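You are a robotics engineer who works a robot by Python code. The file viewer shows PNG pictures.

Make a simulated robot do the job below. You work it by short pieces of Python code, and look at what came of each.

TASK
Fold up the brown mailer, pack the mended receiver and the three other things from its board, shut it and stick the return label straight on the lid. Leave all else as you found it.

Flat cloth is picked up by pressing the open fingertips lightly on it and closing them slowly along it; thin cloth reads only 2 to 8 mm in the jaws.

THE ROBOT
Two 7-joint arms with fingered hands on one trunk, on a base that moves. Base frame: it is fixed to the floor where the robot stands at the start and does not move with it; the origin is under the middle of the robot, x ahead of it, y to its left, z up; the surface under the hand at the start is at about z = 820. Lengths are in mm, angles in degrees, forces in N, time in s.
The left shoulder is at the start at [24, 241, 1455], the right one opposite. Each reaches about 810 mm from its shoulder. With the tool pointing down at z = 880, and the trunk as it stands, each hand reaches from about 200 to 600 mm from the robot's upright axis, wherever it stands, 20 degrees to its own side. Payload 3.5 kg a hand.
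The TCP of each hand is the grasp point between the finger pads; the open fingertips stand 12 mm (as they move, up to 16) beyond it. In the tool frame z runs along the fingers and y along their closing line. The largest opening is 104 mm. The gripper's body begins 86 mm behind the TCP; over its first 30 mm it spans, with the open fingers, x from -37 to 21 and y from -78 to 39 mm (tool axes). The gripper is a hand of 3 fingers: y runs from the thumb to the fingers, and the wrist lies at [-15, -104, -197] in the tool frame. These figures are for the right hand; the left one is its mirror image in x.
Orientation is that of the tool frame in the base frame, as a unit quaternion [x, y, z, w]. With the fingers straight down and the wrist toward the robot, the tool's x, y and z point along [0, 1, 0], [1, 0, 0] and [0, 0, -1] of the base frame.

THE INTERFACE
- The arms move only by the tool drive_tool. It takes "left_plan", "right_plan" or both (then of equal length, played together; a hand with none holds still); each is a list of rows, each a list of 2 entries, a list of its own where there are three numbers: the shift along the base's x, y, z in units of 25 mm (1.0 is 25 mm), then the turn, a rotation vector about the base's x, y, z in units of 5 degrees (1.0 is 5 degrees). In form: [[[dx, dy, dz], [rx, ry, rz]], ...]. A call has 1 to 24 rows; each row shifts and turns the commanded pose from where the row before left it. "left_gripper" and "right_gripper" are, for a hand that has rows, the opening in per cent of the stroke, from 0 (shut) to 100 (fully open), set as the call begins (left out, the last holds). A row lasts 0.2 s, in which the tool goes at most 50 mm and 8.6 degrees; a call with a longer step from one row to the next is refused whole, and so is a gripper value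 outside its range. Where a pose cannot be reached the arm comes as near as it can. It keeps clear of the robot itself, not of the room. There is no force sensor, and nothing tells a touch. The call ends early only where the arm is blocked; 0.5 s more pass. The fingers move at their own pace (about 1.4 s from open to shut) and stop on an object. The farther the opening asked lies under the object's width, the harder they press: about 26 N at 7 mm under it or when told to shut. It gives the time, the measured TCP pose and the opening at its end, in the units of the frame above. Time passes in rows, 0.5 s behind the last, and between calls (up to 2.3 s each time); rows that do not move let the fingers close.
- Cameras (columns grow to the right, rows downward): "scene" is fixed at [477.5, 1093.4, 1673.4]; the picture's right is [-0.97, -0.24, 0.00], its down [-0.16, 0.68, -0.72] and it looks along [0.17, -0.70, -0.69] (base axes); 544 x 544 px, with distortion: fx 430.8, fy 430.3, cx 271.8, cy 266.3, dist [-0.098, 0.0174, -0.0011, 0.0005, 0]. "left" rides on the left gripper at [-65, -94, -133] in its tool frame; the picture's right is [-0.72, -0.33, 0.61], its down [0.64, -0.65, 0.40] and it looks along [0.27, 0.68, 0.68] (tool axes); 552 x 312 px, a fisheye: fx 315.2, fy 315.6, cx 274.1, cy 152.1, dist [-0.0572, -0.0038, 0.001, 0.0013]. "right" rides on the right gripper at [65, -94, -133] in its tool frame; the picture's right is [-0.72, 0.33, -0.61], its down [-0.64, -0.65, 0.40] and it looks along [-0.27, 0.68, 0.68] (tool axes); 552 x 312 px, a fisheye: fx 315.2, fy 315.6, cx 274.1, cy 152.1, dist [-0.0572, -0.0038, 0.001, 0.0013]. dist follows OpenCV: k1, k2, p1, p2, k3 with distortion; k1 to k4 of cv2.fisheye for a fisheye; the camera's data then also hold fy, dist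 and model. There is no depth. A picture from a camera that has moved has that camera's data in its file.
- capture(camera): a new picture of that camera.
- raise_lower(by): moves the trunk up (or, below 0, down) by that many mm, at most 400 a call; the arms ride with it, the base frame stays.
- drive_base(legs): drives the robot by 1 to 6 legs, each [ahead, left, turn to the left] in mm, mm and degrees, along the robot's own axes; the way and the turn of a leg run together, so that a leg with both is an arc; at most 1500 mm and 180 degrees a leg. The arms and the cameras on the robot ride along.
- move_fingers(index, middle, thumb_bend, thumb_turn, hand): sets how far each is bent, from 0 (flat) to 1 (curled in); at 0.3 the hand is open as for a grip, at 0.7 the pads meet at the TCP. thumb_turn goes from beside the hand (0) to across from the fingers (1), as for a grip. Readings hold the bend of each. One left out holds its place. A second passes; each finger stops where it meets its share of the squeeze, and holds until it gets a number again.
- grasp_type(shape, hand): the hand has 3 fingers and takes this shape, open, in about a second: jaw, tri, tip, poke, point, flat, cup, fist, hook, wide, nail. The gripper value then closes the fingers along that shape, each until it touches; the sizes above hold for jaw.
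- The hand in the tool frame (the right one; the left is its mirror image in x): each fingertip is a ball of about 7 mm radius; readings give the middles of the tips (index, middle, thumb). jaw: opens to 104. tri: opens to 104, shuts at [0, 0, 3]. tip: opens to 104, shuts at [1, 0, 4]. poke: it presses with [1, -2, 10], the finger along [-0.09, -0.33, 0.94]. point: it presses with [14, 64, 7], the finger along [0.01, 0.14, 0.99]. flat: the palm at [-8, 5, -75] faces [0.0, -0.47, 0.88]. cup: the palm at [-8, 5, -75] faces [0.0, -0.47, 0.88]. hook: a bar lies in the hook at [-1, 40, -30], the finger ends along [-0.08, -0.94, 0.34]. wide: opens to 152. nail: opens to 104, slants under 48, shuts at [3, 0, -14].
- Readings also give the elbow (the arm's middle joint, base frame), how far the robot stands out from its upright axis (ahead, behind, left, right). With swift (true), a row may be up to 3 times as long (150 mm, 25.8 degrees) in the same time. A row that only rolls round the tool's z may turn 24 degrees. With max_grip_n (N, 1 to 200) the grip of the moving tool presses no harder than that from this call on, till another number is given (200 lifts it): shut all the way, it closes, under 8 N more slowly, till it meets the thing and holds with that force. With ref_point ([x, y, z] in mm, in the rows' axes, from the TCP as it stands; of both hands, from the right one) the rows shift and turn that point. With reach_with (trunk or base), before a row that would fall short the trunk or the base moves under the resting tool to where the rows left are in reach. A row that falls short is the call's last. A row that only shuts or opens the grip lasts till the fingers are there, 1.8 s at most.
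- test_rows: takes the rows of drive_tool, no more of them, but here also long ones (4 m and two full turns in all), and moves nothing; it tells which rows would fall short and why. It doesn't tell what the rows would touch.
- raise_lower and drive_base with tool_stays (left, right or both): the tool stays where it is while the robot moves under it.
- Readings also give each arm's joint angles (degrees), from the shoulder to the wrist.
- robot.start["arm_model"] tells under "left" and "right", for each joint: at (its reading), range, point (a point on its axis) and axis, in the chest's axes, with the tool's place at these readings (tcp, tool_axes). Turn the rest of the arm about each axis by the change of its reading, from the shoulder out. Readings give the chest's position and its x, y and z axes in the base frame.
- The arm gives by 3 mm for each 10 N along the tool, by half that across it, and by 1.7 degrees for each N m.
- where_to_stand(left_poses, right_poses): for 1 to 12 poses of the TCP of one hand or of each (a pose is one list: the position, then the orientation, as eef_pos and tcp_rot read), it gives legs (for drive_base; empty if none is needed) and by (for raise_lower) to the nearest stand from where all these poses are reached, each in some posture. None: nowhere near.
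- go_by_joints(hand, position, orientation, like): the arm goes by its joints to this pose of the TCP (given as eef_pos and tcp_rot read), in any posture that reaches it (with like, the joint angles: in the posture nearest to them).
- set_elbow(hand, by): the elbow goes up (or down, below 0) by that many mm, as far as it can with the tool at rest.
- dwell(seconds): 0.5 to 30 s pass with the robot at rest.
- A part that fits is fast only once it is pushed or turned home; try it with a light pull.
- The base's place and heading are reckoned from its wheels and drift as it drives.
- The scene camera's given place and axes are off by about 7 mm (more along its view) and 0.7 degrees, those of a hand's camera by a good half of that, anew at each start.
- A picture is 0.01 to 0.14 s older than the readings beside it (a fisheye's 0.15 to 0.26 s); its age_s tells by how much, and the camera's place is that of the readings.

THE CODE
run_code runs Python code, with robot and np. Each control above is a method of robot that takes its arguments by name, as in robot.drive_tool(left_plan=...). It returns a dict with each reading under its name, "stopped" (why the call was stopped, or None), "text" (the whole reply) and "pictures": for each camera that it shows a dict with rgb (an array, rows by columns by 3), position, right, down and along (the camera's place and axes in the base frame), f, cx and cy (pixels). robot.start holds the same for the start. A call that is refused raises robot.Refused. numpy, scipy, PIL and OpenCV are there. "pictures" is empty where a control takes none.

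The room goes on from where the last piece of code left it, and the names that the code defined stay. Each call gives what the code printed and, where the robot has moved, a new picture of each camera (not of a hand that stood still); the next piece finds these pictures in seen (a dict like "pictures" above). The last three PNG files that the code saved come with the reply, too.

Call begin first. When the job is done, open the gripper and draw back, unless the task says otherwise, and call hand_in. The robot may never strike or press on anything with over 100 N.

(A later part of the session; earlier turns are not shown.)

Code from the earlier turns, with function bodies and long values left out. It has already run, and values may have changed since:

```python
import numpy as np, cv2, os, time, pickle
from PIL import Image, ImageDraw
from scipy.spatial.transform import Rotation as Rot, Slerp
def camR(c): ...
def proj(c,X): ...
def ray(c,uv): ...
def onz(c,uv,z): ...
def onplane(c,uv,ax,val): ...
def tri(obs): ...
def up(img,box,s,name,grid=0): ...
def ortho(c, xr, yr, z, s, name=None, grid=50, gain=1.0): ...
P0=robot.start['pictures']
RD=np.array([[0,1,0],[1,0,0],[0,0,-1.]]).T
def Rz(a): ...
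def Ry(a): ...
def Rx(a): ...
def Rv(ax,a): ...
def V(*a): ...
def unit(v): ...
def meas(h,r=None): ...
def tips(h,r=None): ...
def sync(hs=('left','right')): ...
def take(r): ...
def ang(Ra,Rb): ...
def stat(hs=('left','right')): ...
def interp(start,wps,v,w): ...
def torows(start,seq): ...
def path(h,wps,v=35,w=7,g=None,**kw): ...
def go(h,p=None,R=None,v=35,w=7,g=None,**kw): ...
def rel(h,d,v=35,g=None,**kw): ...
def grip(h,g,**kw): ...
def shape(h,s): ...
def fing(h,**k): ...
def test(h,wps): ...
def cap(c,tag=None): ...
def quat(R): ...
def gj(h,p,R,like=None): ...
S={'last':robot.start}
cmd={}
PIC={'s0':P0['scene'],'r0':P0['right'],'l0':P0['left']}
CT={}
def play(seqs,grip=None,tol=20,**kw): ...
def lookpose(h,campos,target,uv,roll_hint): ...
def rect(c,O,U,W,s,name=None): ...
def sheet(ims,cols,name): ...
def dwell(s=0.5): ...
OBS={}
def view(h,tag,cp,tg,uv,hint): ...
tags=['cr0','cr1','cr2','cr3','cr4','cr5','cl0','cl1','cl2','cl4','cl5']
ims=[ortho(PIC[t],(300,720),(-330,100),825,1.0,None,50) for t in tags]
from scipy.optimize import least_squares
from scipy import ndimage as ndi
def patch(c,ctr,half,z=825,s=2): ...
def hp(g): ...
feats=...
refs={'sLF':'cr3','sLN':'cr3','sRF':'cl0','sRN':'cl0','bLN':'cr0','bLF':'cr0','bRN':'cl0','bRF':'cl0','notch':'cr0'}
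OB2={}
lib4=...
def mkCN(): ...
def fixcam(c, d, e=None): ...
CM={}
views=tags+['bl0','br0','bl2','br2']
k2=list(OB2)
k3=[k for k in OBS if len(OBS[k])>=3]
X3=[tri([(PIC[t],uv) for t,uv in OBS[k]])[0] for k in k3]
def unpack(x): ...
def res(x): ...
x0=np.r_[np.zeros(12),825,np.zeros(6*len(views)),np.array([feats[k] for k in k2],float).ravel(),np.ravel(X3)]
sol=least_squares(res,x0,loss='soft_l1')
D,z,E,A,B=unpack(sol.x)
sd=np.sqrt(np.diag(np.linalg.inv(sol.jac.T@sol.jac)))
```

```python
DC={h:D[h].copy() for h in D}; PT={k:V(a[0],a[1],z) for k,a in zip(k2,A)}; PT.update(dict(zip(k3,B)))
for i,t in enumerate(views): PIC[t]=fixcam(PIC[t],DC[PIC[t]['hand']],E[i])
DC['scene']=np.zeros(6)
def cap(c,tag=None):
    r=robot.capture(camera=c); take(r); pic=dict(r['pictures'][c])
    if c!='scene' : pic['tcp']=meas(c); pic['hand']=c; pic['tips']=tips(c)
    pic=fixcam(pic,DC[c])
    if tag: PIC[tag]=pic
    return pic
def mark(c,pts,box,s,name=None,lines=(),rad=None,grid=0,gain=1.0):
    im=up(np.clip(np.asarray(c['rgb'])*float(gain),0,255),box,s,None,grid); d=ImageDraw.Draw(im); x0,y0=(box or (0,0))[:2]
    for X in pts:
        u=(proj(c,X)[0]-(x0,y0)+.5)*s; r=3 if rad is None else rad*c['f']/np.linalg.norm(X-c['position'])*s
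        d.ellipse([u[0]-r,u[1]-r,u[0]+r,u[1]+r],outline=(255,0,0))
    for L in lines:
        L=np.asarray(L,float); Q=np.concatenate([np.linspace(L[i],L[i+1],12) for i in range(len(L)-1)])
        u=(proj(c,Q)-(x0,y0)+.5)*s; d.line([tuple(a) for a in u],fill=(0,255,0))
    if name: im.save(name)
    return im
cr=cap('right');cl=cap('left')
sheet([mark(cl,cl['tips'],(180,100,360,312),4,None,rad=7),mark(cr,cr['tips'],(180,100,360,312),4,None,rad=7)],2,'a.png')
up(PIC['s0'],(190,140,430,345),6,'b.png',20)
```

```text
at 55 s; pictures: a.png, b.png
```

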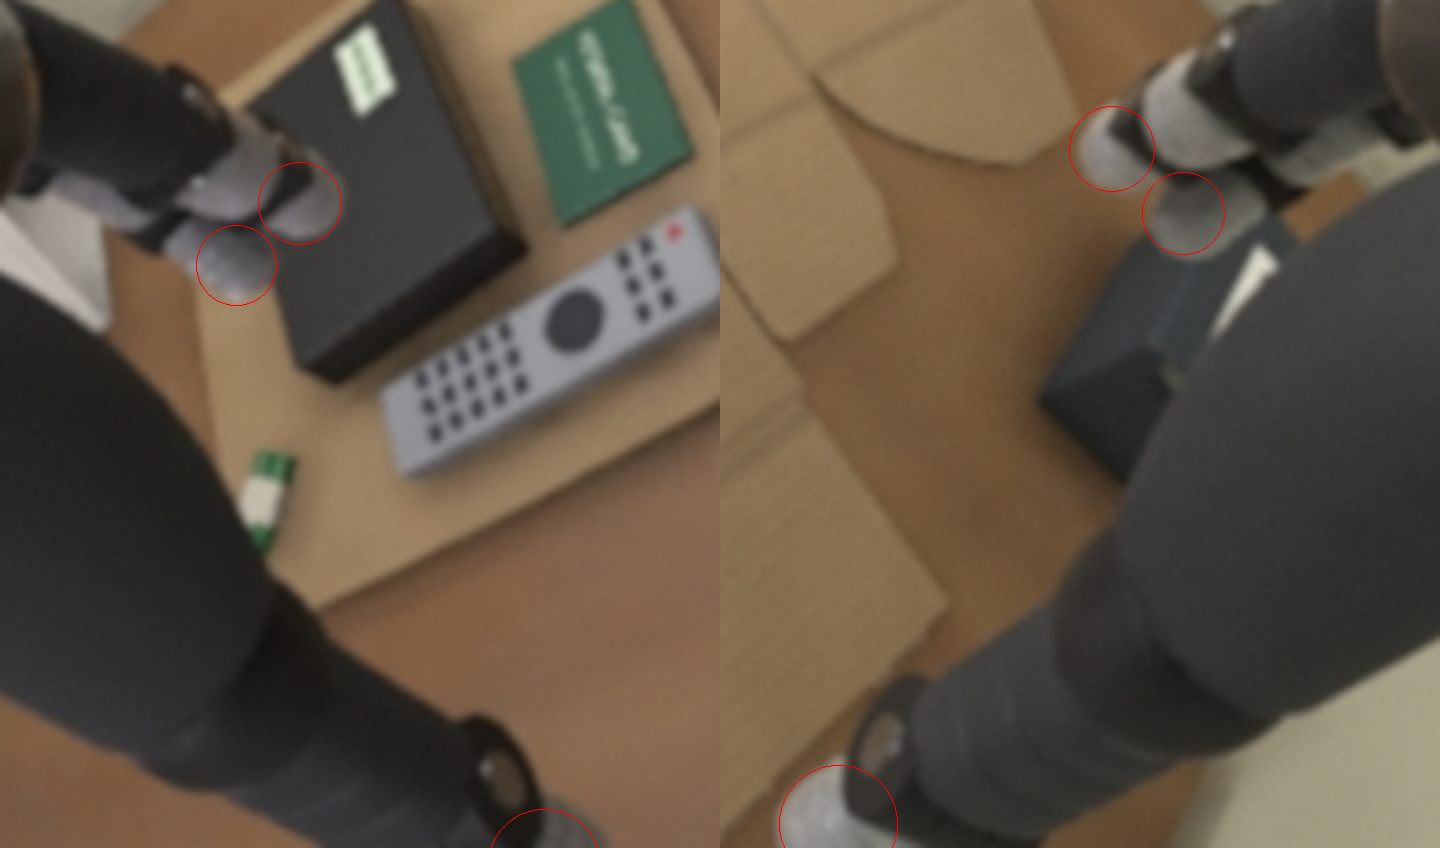

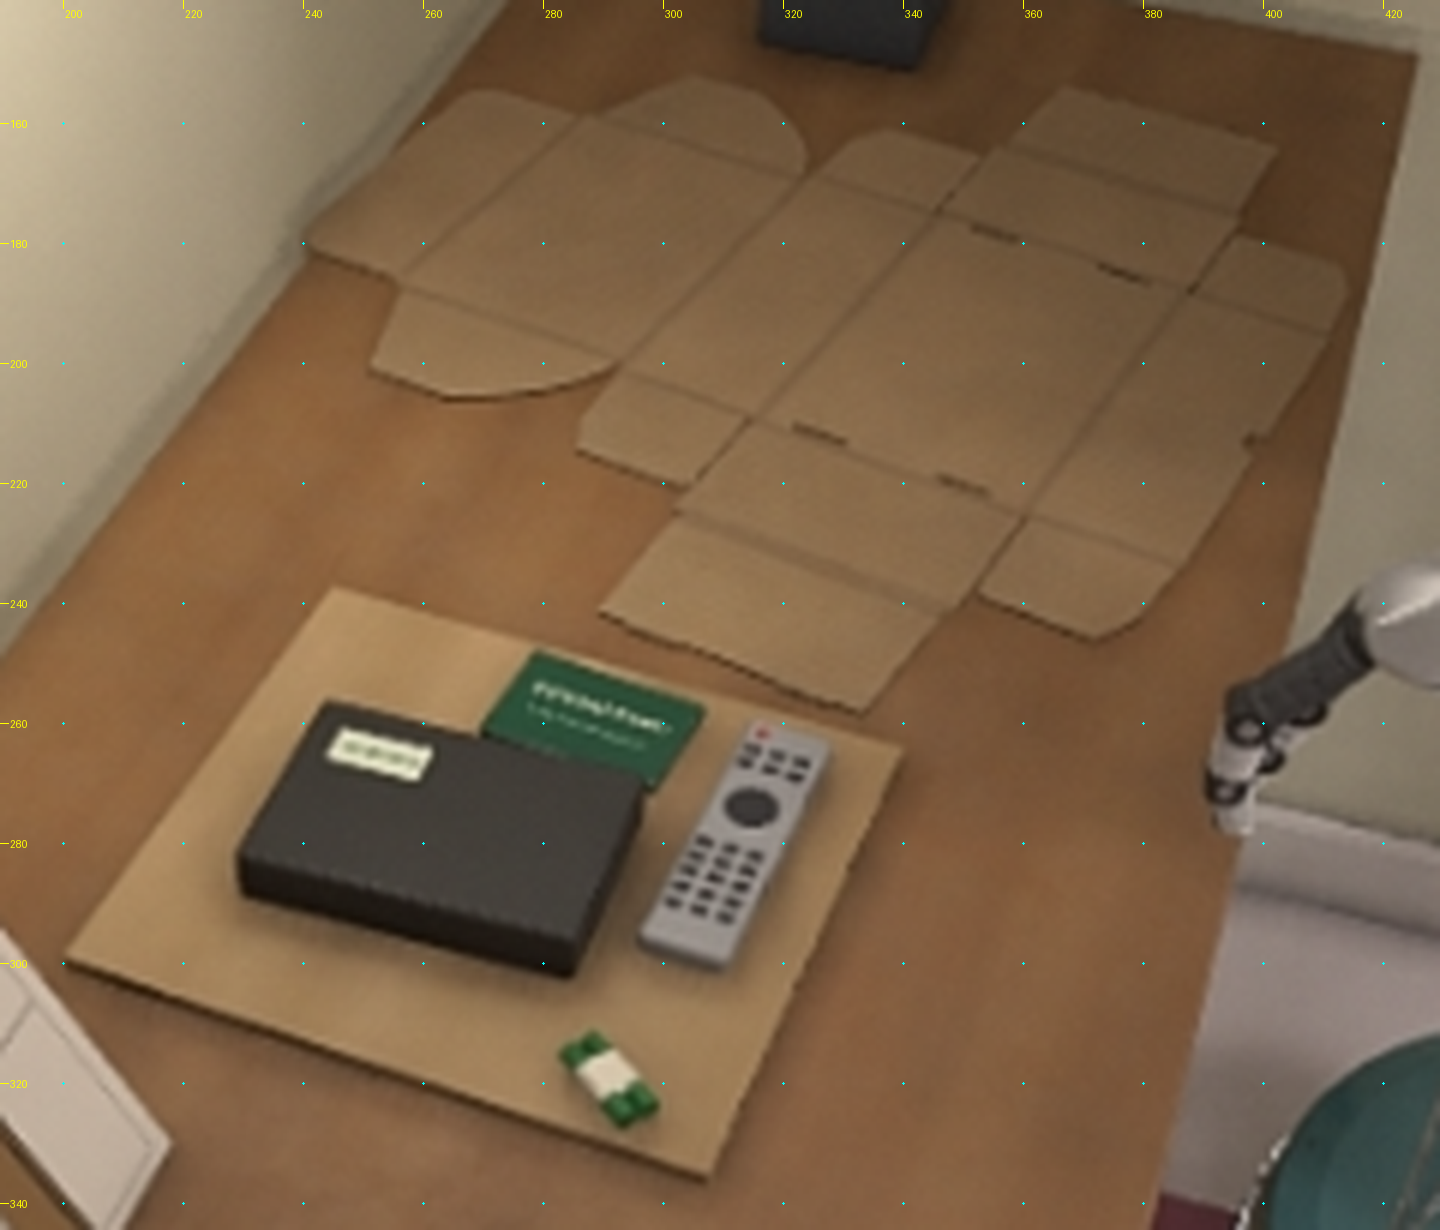

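```python
so={'sLF':(819,434),'sLN':(963,485),'sRF':(996,234),'sRN':(1124,274),'bLN':(1027,513),'bLF':(752,419),'bRN':(1187,295),'bRF':(937,212),'red':(764,733),'circ':(751,807),'stk':(380,754),'bat':(608,1078),'bNL':(710,1172),'bNR':(905,749),'bFL':(66,962),'cC':(536,649),'cB':(707,709),'sfN':(862,710)}
so={k:(190+a/6-.5,140+b/6-.5) for k,(a,b) in so.items()}
f=lambda d:np.r_[np.concatenate([(proj(fixcam(P0['scene'],d),PT[k])[0]-uv)/.5 for k,uv in so.items()]),d/V(7,7,12,.7,.7,.7)]
s=least_squares(f,np.zeros(6)); print(np.round(s.x,2).tolist(),np.sqrt(np.mean(s.fun**2))); DC['scene']=s.x; PIC['s0']=fixcam(P0['scene'],s.x)
lib5=r'''
def orthoB(c,B,ur,vr,z,s,name=None,grid=50,gain=1.0):
    # B=(x,y,yaw): frame with u ahead, v left
    c2=dict(c); Rb=Rz(B[2]); M=camR(c)@Rb
    c2.update(position=Rb.T@(np.asarray(c['position'])-V(B[0],B[1],0)),right=M[0],down=M[1],along=M[2])
    return ortho(c2,ur,vr,z,s,name,grid,gain)
def W(u,v,z,B=None):
    B=BF if B is None else B; return Rz(B[2])@V(u,v,z)+V(B[0],B[1],0)
def toB(X,B=None):
    B=BF if B is None else B; return (np.asarray(X,float)-V(B[0],B[1],0))@Rz(B[2])
'''
open('/workdir/lib5.py','w').write(lib5); exec(lib5)
ctr=np.mean([PT[k] for k in('sLF','sLN','sRF','sRN')],0); d=PT['sLF']+PT['sLN']-PT['sRF']-PT['sRN']
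BF=V(ctr[0],ctr[1],np.degrees(np.arctan2(-d[0],d[1]))); print(BF)
orthoB(PIC['s0'],BF,(-230,450),(-480,420),824,1.6,'a.png')
sheet([orthoB(PIC[t],BF,(-200,430),(-330,330),824,1.4,None,50) for t in('cl5','cr5')],2,'b.png')
```

```text
[3.5, 1.56, 1.43, 0.21, 0.51, -0.45] 1.731342643800821
[ 506.2 -129.4  -19. ]
at 55 s; pictures: a.png, b.png
```

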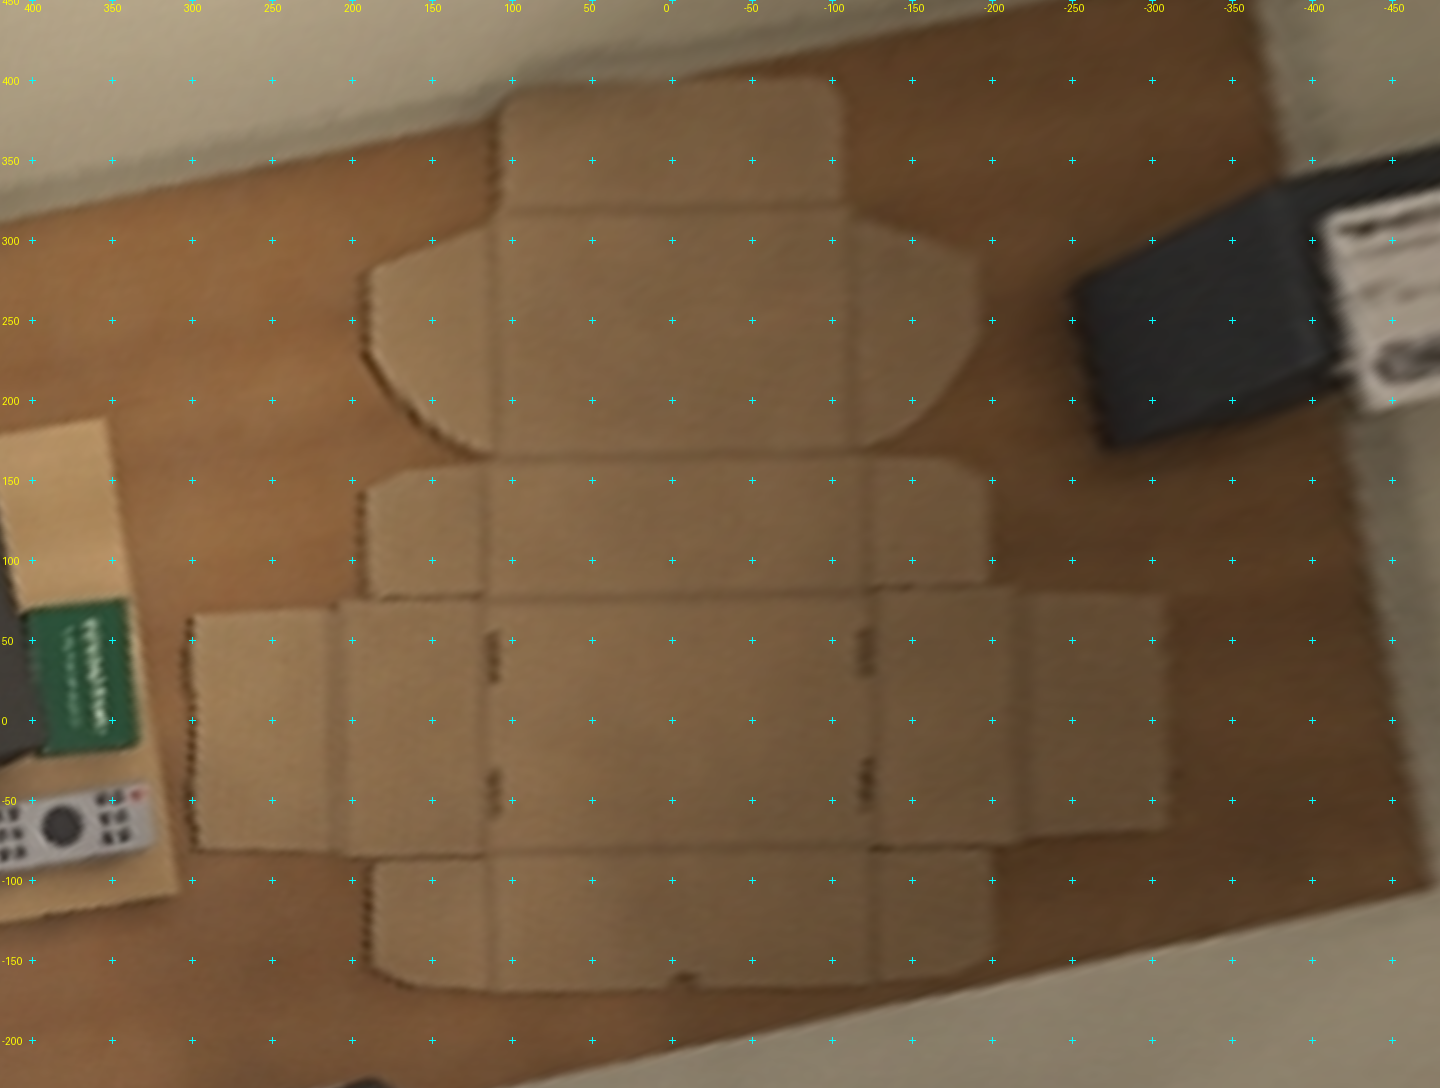

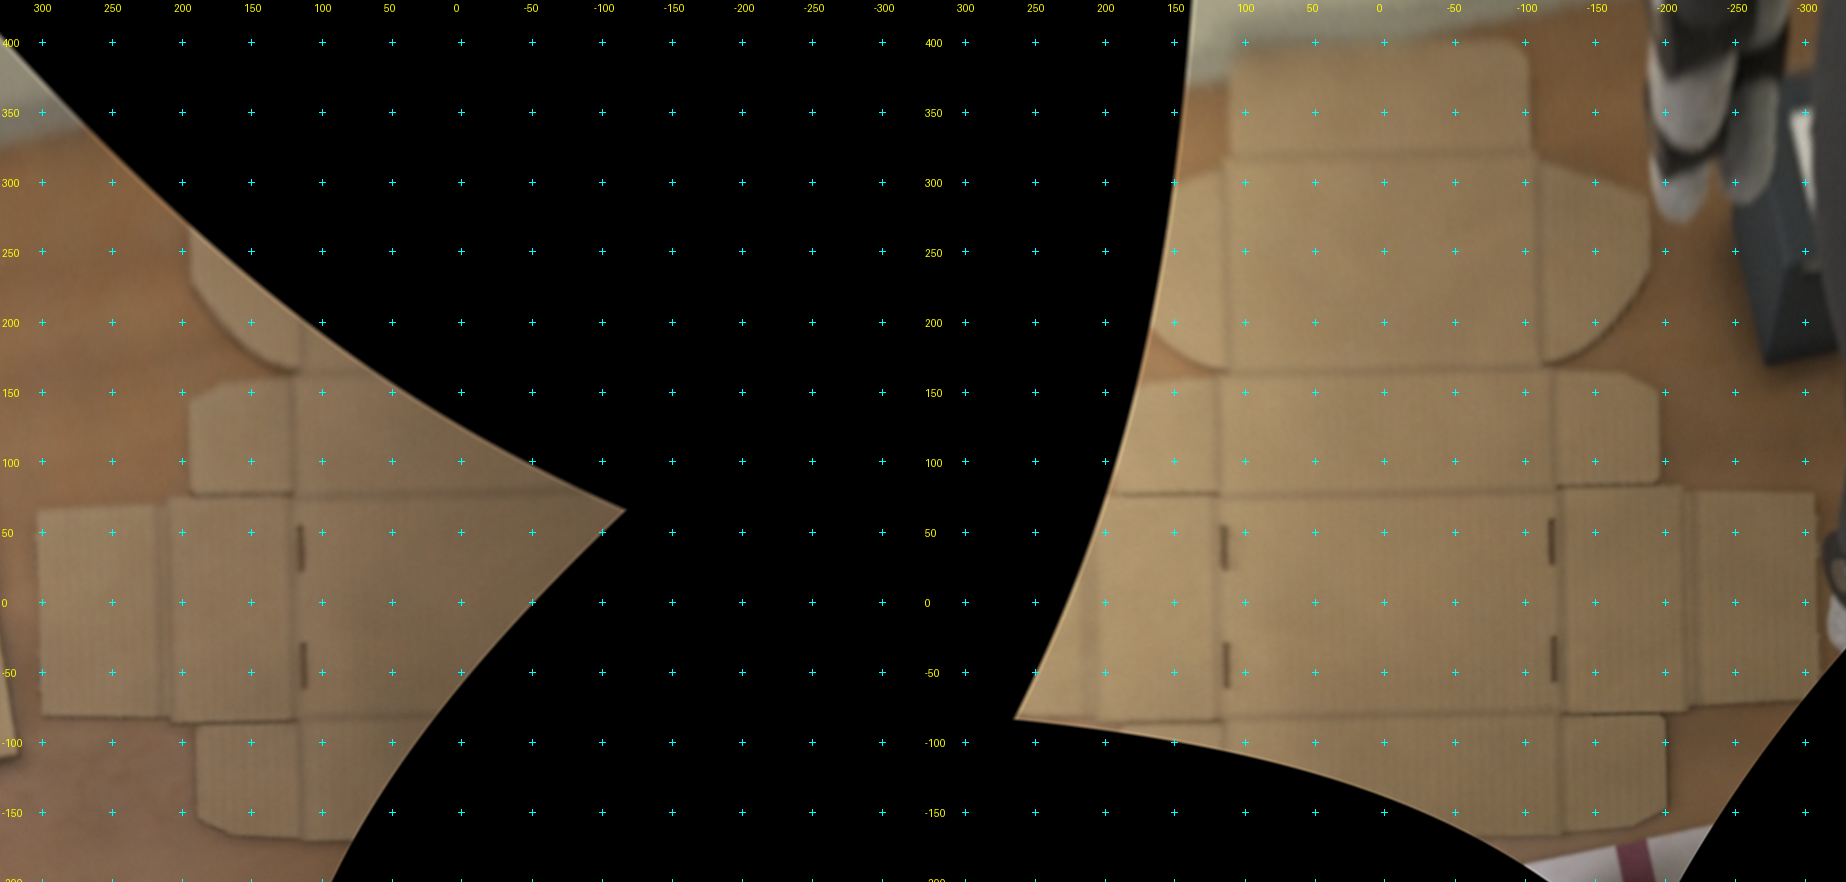

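```python
BF=V(505.2,-132.3,-17.9)
r=take(robot.raise_lower(by=-80)); sync(); print(r['chest position'])
go('right',V(450,-180,1000),Rz(-10)@RD)
ok=view('left','h0',(400,110,1100),V(430,-180,1050),(400,140),Rz(-60)@RD)
ims=[]
def side(name):
    c=cap('left'); PIC['hs_'+name]=c; p,R=meas('right')
    im=rect(c,p+R@V(0,130,-230),R@V(0,-290,0),R@V(0,0,270),2.0); d=ImageDraw.Draw(im)
    for y in range(-150,130,25):
        for z in range(-225,40,25):
            d.ellipse([(130-y)*2-1,(z+230)*2-1,(130-y)*2+1,(z+230)*2+1],fill=(0,255,255) if y and z else (255,0,0))
    d.text((5,5),name,fill=(255,255,0)); print(name,S['last']['right_fingertips'],S['last']['right_bend'],S['last']['right_grip_width']); ims.append(im)
side('jaw100')
grip('right',0); side('jaw0')
shape('right','nail'); grip('right',40); side('nail40')
grip('right',10); side('nail10')
shape('right','point'); side('point')
shape('right','flat'); side('flat')
sheet(ims,3,'a.png')
```

```text
[12.9, 14.4, 1376.3]
left p [ 490.1  -37.2 1065.5] err [-0.4 -0.9  2.2] a 0.2 w 103.6 jaw q [41, 16, -49, 67, 124, -45, -74] elb [236, 319, 1157]
jaw100 [[6.5, 58.3, 3.1], [-10.6, 59.1, 3.6], [0.0, -58.6, 2.2]] [0.3, 0.3, 0.3, 0.97] 103.8
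jaw0 [[6.5, 2.4, 3.7], [-11.7, 2.3, 4.2], [-0.4, -5.9, 2.5]] [0.7, 0.71, 0.7, 1.0] 0.0
nail40 [[0.4, 28.3, -14.4], [-9.6, -4.2, -47.1], [1.4, -29.6, -14.6]] [0.64, 0.93, 0.41, 1.0] 42.0
nail10 [[4.0, 10.9, -14.5], [-9.6, -4.2, -47.1], [2.9, -11.5, -14.7]] [0.74, 0.93, 0.5, 1.0] 9.9
point [[14.3, 63.7, -0.9], [-8.0, -8.5, -54.9], [18.1, 32.9, -27.6]] [0.27, 0.98, 0.96, 0.63] 0.0
flat [[11.2, 93.9, -22.4], [-11.0, 96.8, -10.8], [40.6, 56.0, -45.7]] [0.02, 0.07, 0.34, 0.21] 96.0
at 73 s; pictures: scene, right, left, a.png
```

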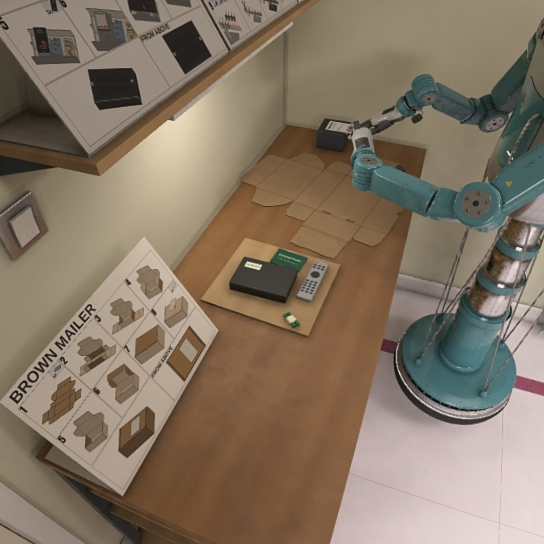

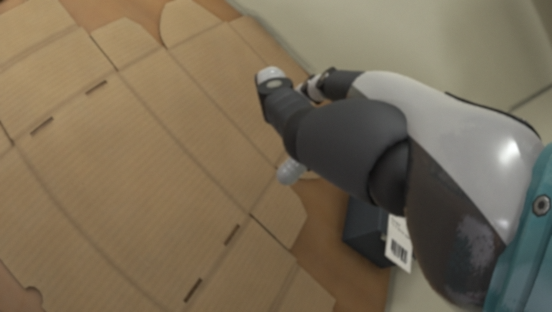

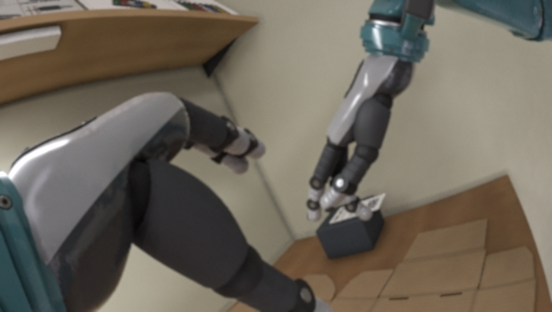

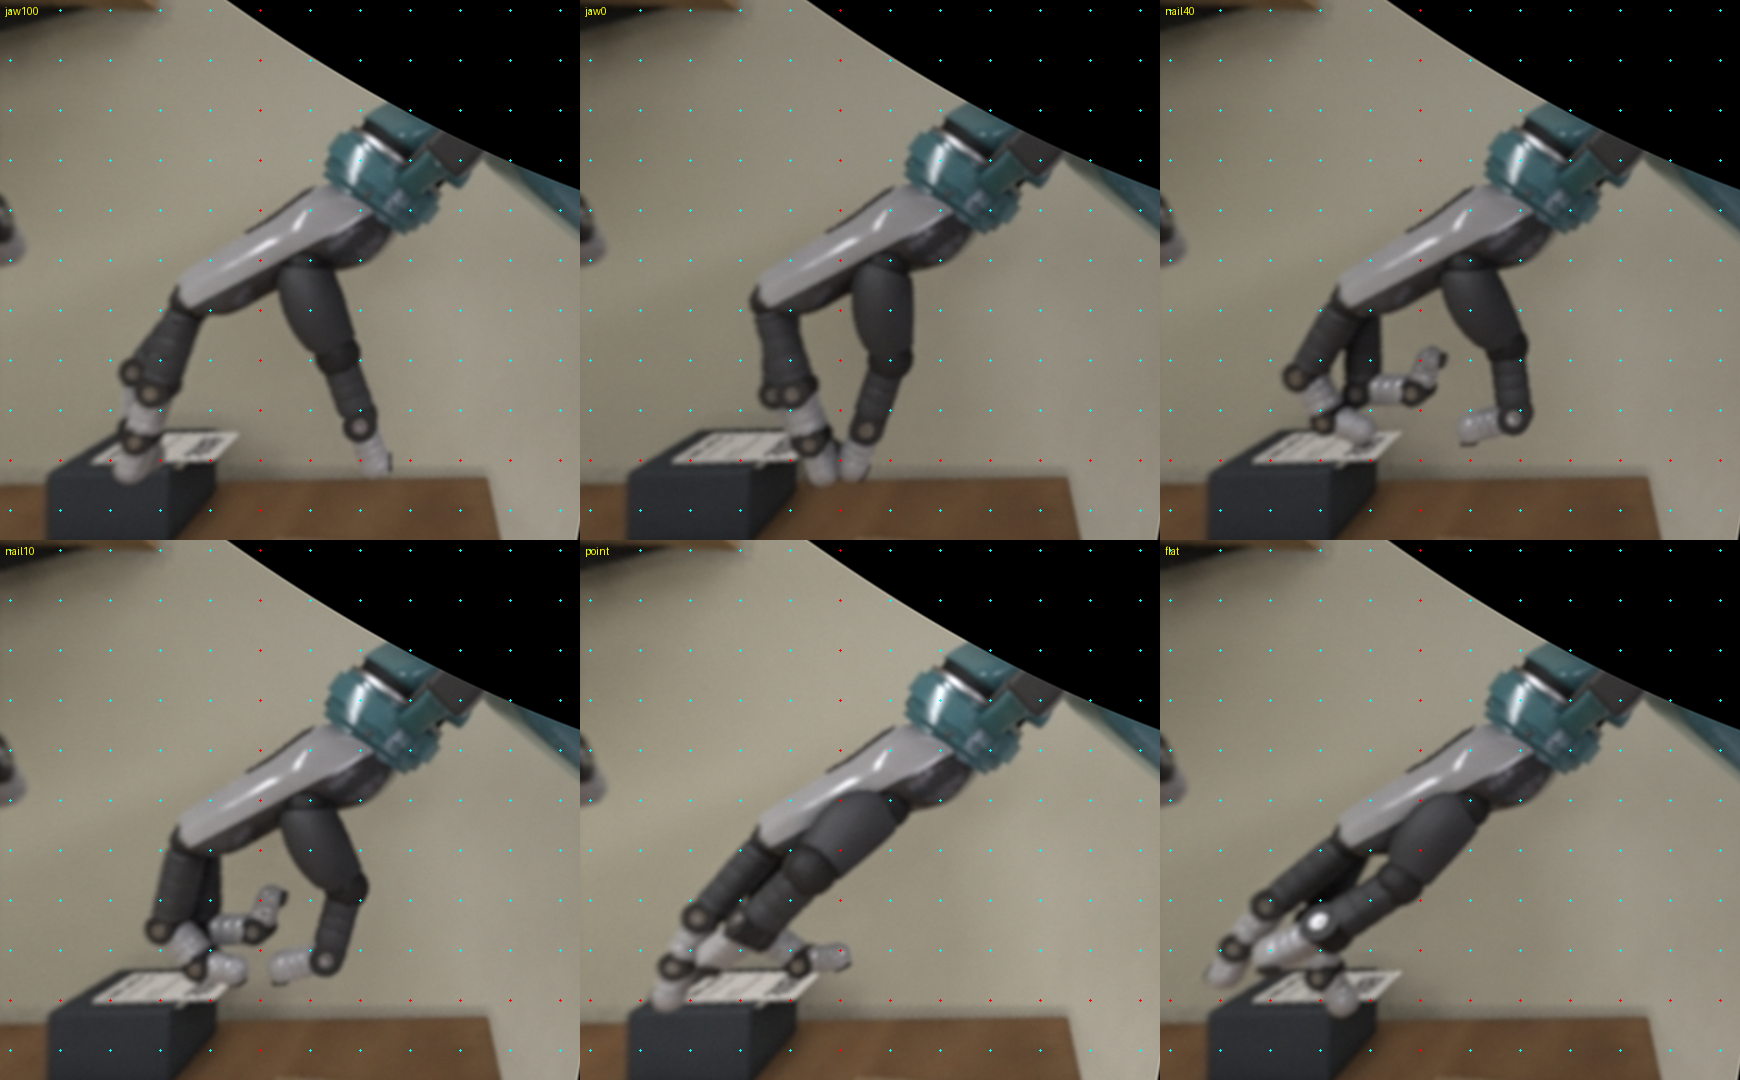

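```python
c=PIC['hs_flat']; 
print(tri([(c,(258,20)),(PIC['s0'],(320,0))]))
# shelf front lower edge: intersect the two viewing planes
def plane(c,a,b):
    n=unit(np.cross(ray(c,a)[0],ray(c,b)[0])); return n,n@c['position']
n1,d1=plane(c,(258,22),(0,22)); n2,d2=plane(PIC['s0'],(100,175),(318,1))
for y in (-500,0,500): print(np.linalg.solve(np.array([n1,n2,[0,1,0]]),[d1,d2,y]))
shape('right','nail'); grip('right',30)
go('right',V(450,-150,1000),Rz(-10)@RD)
ok=view('left','h1',(450,50,1020),V(450,-150,1010),(380,150),Rz(-70)@RD)
c=cap('left'); p,R=meas('right'); print(S['last']['right_fingertips'])
im=rect(c,p+R@V(0,80,-80),R@V(0,-160,0),R@V(0,0,100),6.0); d=ImageDraw.Draw(im)
for y in range(-70,80,10):
    for z in range(-70,20,10): d.ellipse([(80-y)*6-1,(z+80)*6-1,(80-y)*6+1,(z+80)*6+1],fill=(0,255,255) if y and z else (255,0,0))
im.save('a.png'); c=cap('right'); up(c,(120,110,330,312),4,'b.png')
```

```text
(array([ 664.7, -532.3, 1352.9]), [45.2, 45.2])
[ 653.3 -500.  1383.6]
[ 709.5    0.  1387.4]
[ 765.6  500.  1391.3]
h1 [ 513.9 -113.5 1008.1] lo 954.5069304872001 left hand would fall short: row 1 (row 1: the arm is stretched; short by 36.0 mm and 5.0 degrees; the last pose is in reach with the trunk moved by -150.0 mm; w
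[[1.9, 22.4, -13.9], [-9.3, -4.4, -47.2], [0.5, -22.5, -14.8]]
at 76 s; pictures: scene, right, a.png, b.png
```

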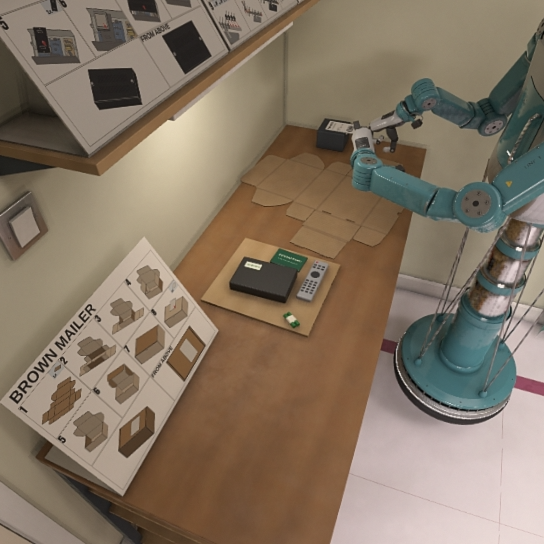

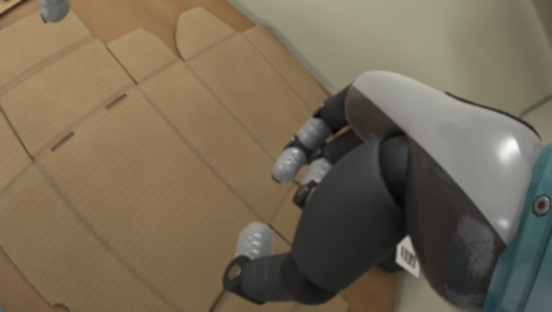

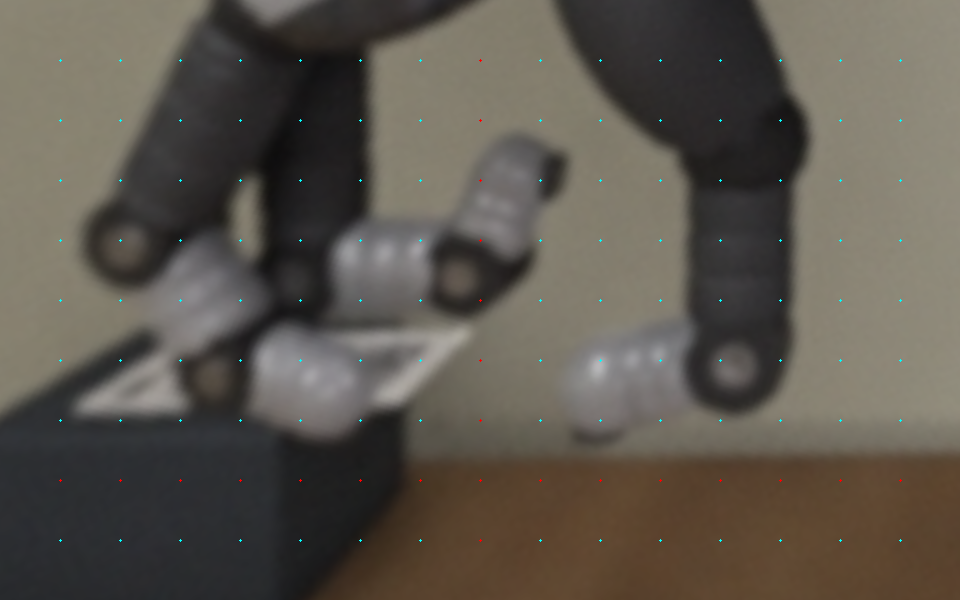

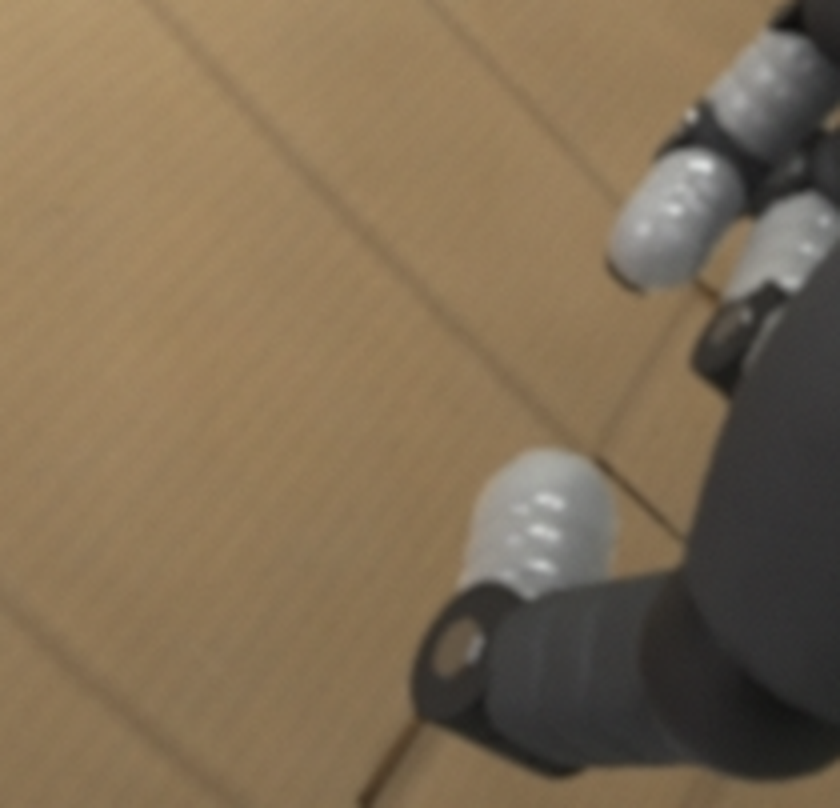

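```python
go('left',V(400,200,1060),Rz(-30)@RD)
go('right',V(430,-150,1030),RD)
r=take(robot.drive_base(legs=[[25,0,-13]])); sync(); print(r['robot x, y, heading'],r['stopped'],r['stands out'])
r=take(robot.raise_lower(by=-70)); sync(); print(r['chest position'],r['chest axes']); stat()
shape('left','jaw'); grip('left',0)
go('left',W(0,120,960),Rz(BF[2]-60)@RD); stat('left')
go('right',W(-120,-60,960),Rz(BF[2])@RD); stat('right')
dwell(); cl=cap('left');cr=cap('right')
sheet([orthoB(c,BF,(-230,250),(-300,300),824,1.5,None,50) for c in(cl,cr)],2,'a.png')
```

```text
[22.0, 11.2, -13.8] None [495.0, 240.0, 556.0, 390.0]
[48.0, 6.6, 1305.7] [[0.9703, -0.2341, -0.0611], [0.2345, 0.9721, 0.0001], [0.0593, -0.0144, 0.9981]]
left p [456.4  99.5 992. ] err [0. 0. 0.] a 0.0 w 103.6 jaw q [37, 57, -51, 130, 41, -67, 34] elb [292, 441, 1164]
right p [ 406.6 -245.2  958.8] err [0. 0. 0.] a 0.0 w 31.0 nail q [12, 12, -22, 123, 0, -93, 24] elb [67, -299, 1013]
left p [543.1 -18.8 959.3] err [ 1.  -0.7 -0.7] a 0.4 w 0.0 jaw q [56, 30, -60, 86, 71, -61, -22] elb [372, 312, 1148]
right p [ 371.1 -154.1  960.1] err [-1.5 -1.6  0.1] a 0.3 w 31.0 nail q [14, 10, -43, 127, -14, -102, 43] elb [75, -278, 1012]
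at 91 s; pictures: scene, right, left, a.png
```

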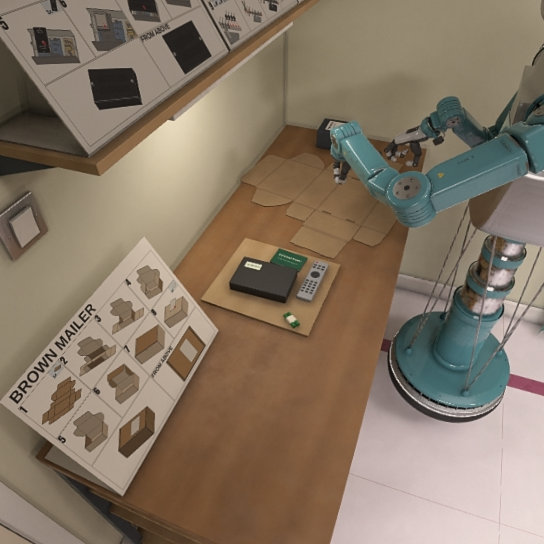

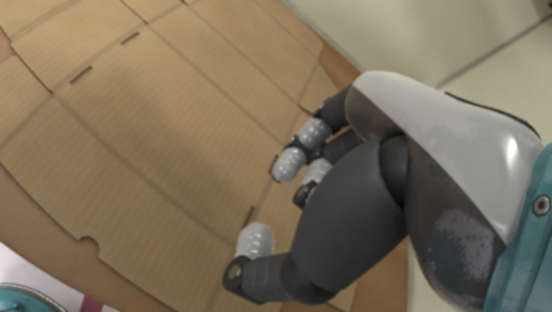

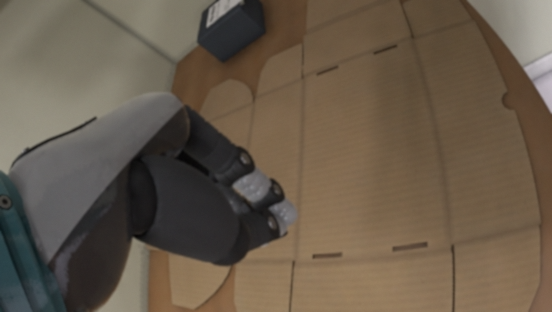

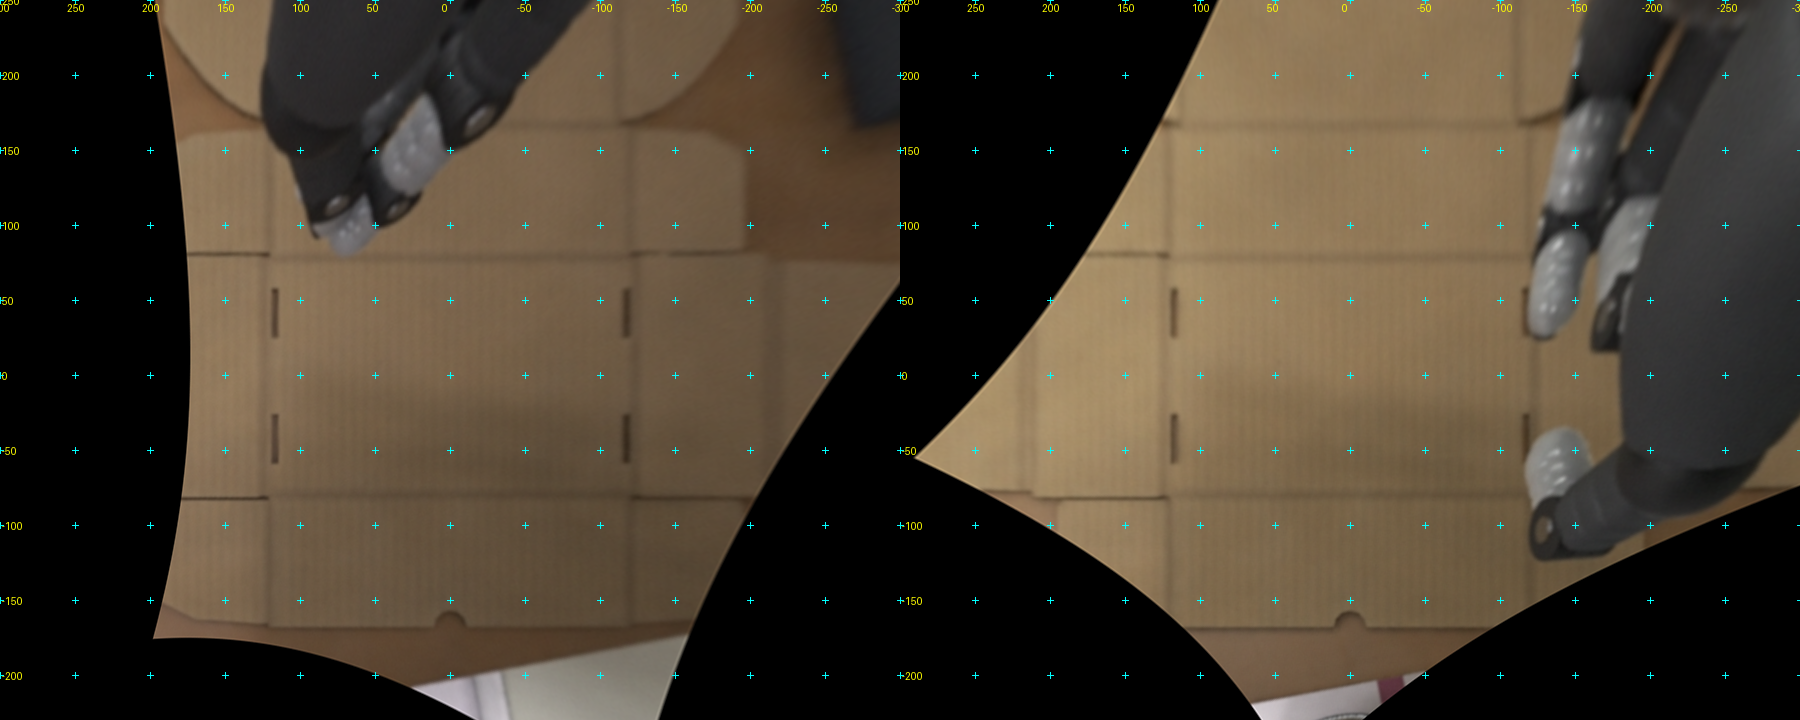

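```python
r=take(robot.raise_lower(by=70)); sync()
RL=Rz(BF[2]-60)@RD
go('right',W(-170,-60,930),Rz(BF[2])@RD)
go('left',W(10,50,860),RL); stat()
for z in (845,841,838,836,834,832,830):
    go('left',W(10,50,z)); r=S['last']; print(z,meas('left')[0],tips('left')[:,2]-7,r['left_fingertips'],r['left_bend'])
```

```text
left p [528.7 -86.2 860. ] err [-1.4  1.6  0. ] a 0.4 w 0.0 jaw q [44, 4, -52, 42, 65, -45, -50] elb [325, 185, 1164]
right p [ 325.3 -135.8  930.9] err [0.3 1.3 0.9] a 0.2 w 31.0 nail q [-1, 12, -46, 118, -22, -83, 51] elb [-3, -272, 1079]
845 [526.8 -85.  846. ] [835.5 836.4 838.1] [[-5.6, 1.5, 3.5], [12.5, -0.8, 2.5], [3.1, -1.7, 0.9]] [0.71, 0.72, 0.73, 1.0]
841 [528.4 -86.3 841.9] [831.4 832.4 834. ] [[-5.6, 1.5, 3.5], [12.5, -0.8, 2.5], [3.1, -1.7, 0.9]] [0.71, 0.72, 0.73, 1.0]
838 [528.5 -87.5 839.8] [829.3 830.2 831.9] [[-5.6, 1.5, 3.5], [12.5, -0.8, 2.5], [3.1, -1.7, 0.9]] [0.71, 0.72, 0.73, 1.0]
836 [529.7 -86.5 836.7] [826.2 827.1 828.8] [[-5.6, 1.5, 3.5], [12.5, -0.8, 2.5], [3.1, -1.7, 0.9]] [0.71, 0.72, 0.73, 1.0]
834 [527.6 -86.5 834.9] [824.4 825.3 827. ] [[-5.6, 1.5, 3.5], [12.5, -0.8, 2.5], [3.1, -1.7, 0.9]] [0.71, 0.72, 0.73, 1.0]
832 [527.9 -87.  834.5] [824.6 825.9 826.6] [[-6.6, 2.3, 2.9], [12.0, 0.0, 1.5], [3.1, -1.7, 0.9]] [0.71, 0.72, 0.73, 1.0]
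830 [529.3 -87.3 834.5] [824.5 825.3 826.6] [[-5.3, 0.6, 3.0], [12.6, 0.9, 2.1], [3.1, -1.7, 0.9]] [0.71, 0.72, 0.73, 1.0]
at 99 s; pictures: scene, right, left
```

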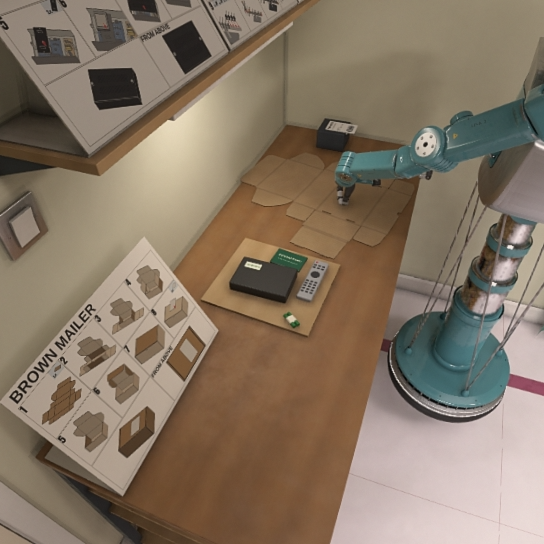

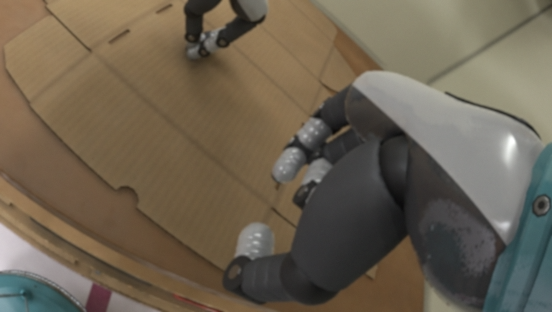

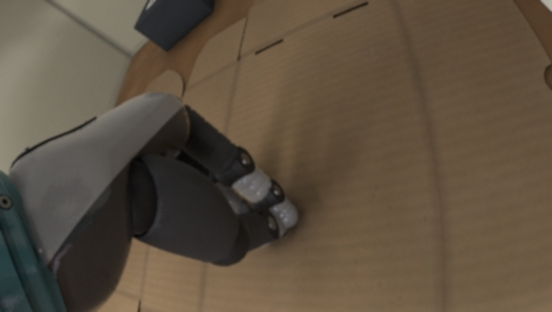

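```python
go('left',W(10,50,831.5))
r=fing('right',index=0.95); print(r['right_fingertips'],r['right_bend'])
RR=Rz(BF[2])@RD
def tipgo(h,i,X,R=None,off=(0,0,0),**kw):
    R=cmd[h][1] if R is None else R
    t=np.array(S['last'][h+'_fingertips'][i])+off
    return go(h,np.asarray(X,float)-R@t,R,**kw)
TH=np.array(r['right_fingertips'][2])
for z in (850,835,832,830,828,826,824):
    go('right',W(-183,-35,z)-RR@TH,RR); r=S['last']; print(z,meas('right')[0]-cmd['right'][0],toB(tips('right')[2]),r['right_fingertips'][2],r['right_bend'])
```

```text
[[4.5, -6.8, -38.1], [-9.3, -4.4, -47.2], [0.5, -22.5, -14.8]] [0.88, 0.93, 0.5, 1.0]
850 [ 0.1 -0.3  0.6] [-182.8  -35.3  850.6] [0.5, -22.5, -14.8] [0.95, 0.93, 0.5, 1.0]
835 [-0.5  1.6  1.3] [-183.9  -33.6  836.3] [0.5, -22.5, -14.8] [0.95, 0.93, 0.5, 1.0]
832 [-0.4  0.3  0.9] [-183.4  -34.9  832.9] [0.5, -22.5, -14.8] [0.95, 0.93, 0.5, 1.0]
830 [ 1.5 -0.4  0.5] [-181.4  -35.   830.5] [0.5, -22.5, -14.8] [0.95, 0.93, 0.5, 1.0]
828 [-0.3 -0.  -0.2] [-183.2  -35.1  827.8] [0.5, -22.5, -14.8] [0.95, 0.93, 0.5, 1.0]
826 [-0.4  1.7  1.2] [-183.8  -33.5  827.2] [0.5, -22.5, -14.8] [0.95, 0.93, 0.5, 1.0]
824 [0.3 1.6 3.8] [-184.4  -33.   829.8] [1.0, -23.8, -16.7] [0.95, 0.93, 0.5, 1.0]
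at 106 s; pictures: scene, right
```

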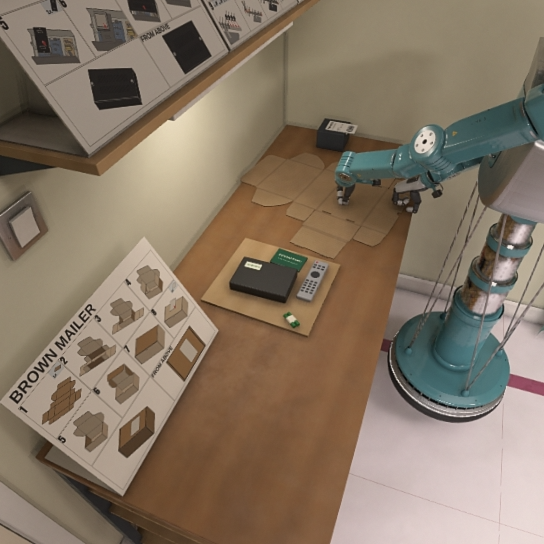

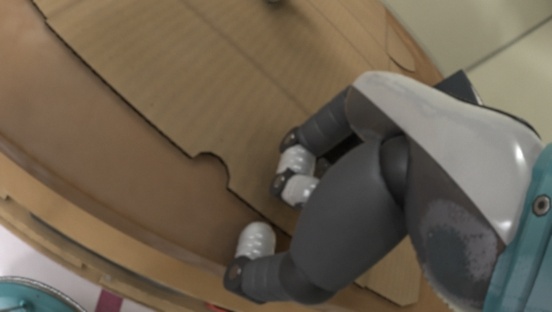

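```python
def th(u,v,z,**k): return go('right',W(u,v,z)-RR@TH,RR,**k)
ims=[]
def snap(h='right',box=(130,120,370,312),s=2.5): c=cap(h); ims.append(up(c,box,s,None)); return c
th(-183,-35,827)
th(-171,-35,827,v=3); print(meas('right')[0]-cmd['right'][0],toB(tips('right')[2]),S['last']['right_fingertips'][2]); snap()
th(-171,-35,836,v=2); print(meas('right')[0]-cmd['right'][0],toB(tips('right')[2]),S['last']['right_fingertips'][2]); snap()
th(-169,-35,848,v=3); print(meas('right')[0]-cmd['right'][0],toB(tips('right')[2]),S['last']['right_fingertips'][2]); snap()
sheet(ims,3,'a.png')
```

```text
Traceback (most recent call last):
  File "code21", line 6, in <module>
    th(-171,-35,827,v=3); print(meas('right')[0]-cmd['right'][0],toB(tips('right')[2]),S['last']['right_fingertips'][2]); snap()
    ~~^^^^^^^^^^^^^^^^^^
TypeError: th() got multiple values for argument 'v'
at 106 s; pictures: scene
```

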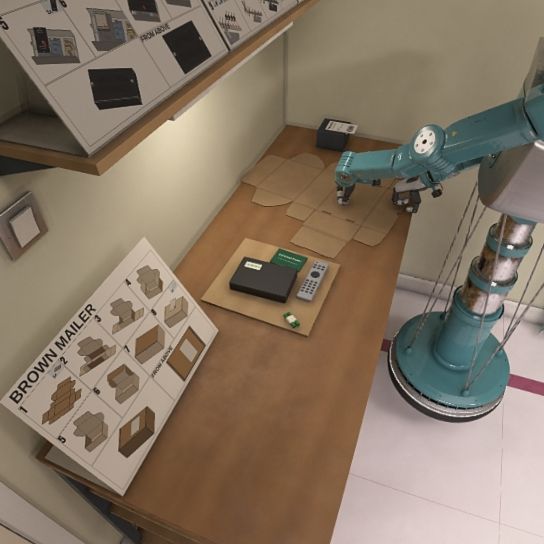

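```python
def th(a,b,z,**k): return go('right',W(a,b,z)-RR@TH,RR,**k)
def rep(h,i): print(h,'err',meas(h)[0]-cmd[h][0],'tip',toB(tips(h)[i]),S['last'][h+'_fingertips'][i])
th(-171,-35,827,v=3); rep('right',2); snap()
th(-171,-35,836,v=2); rep('right',2); snap()
th(-169,-35,848,v=3); rep('right',2); snap()
sheet(ims,3,'a.png')
```

```text
right err [0.1 1.8 1.7] tip [-172.6  -32.9  829.7] [0.8, -23.7, -15.8]
right err [-0.5  0.4  0.1] tip [-172.4  -34.5  836.5] [0.7, -23.3, -15.2]
right err [1.4 0.2 0.3] tip [-168.5  -34.2  848.7] [0.7, -23.3, -15.2]
at 110 s; pictures: scene, right, a.png
```

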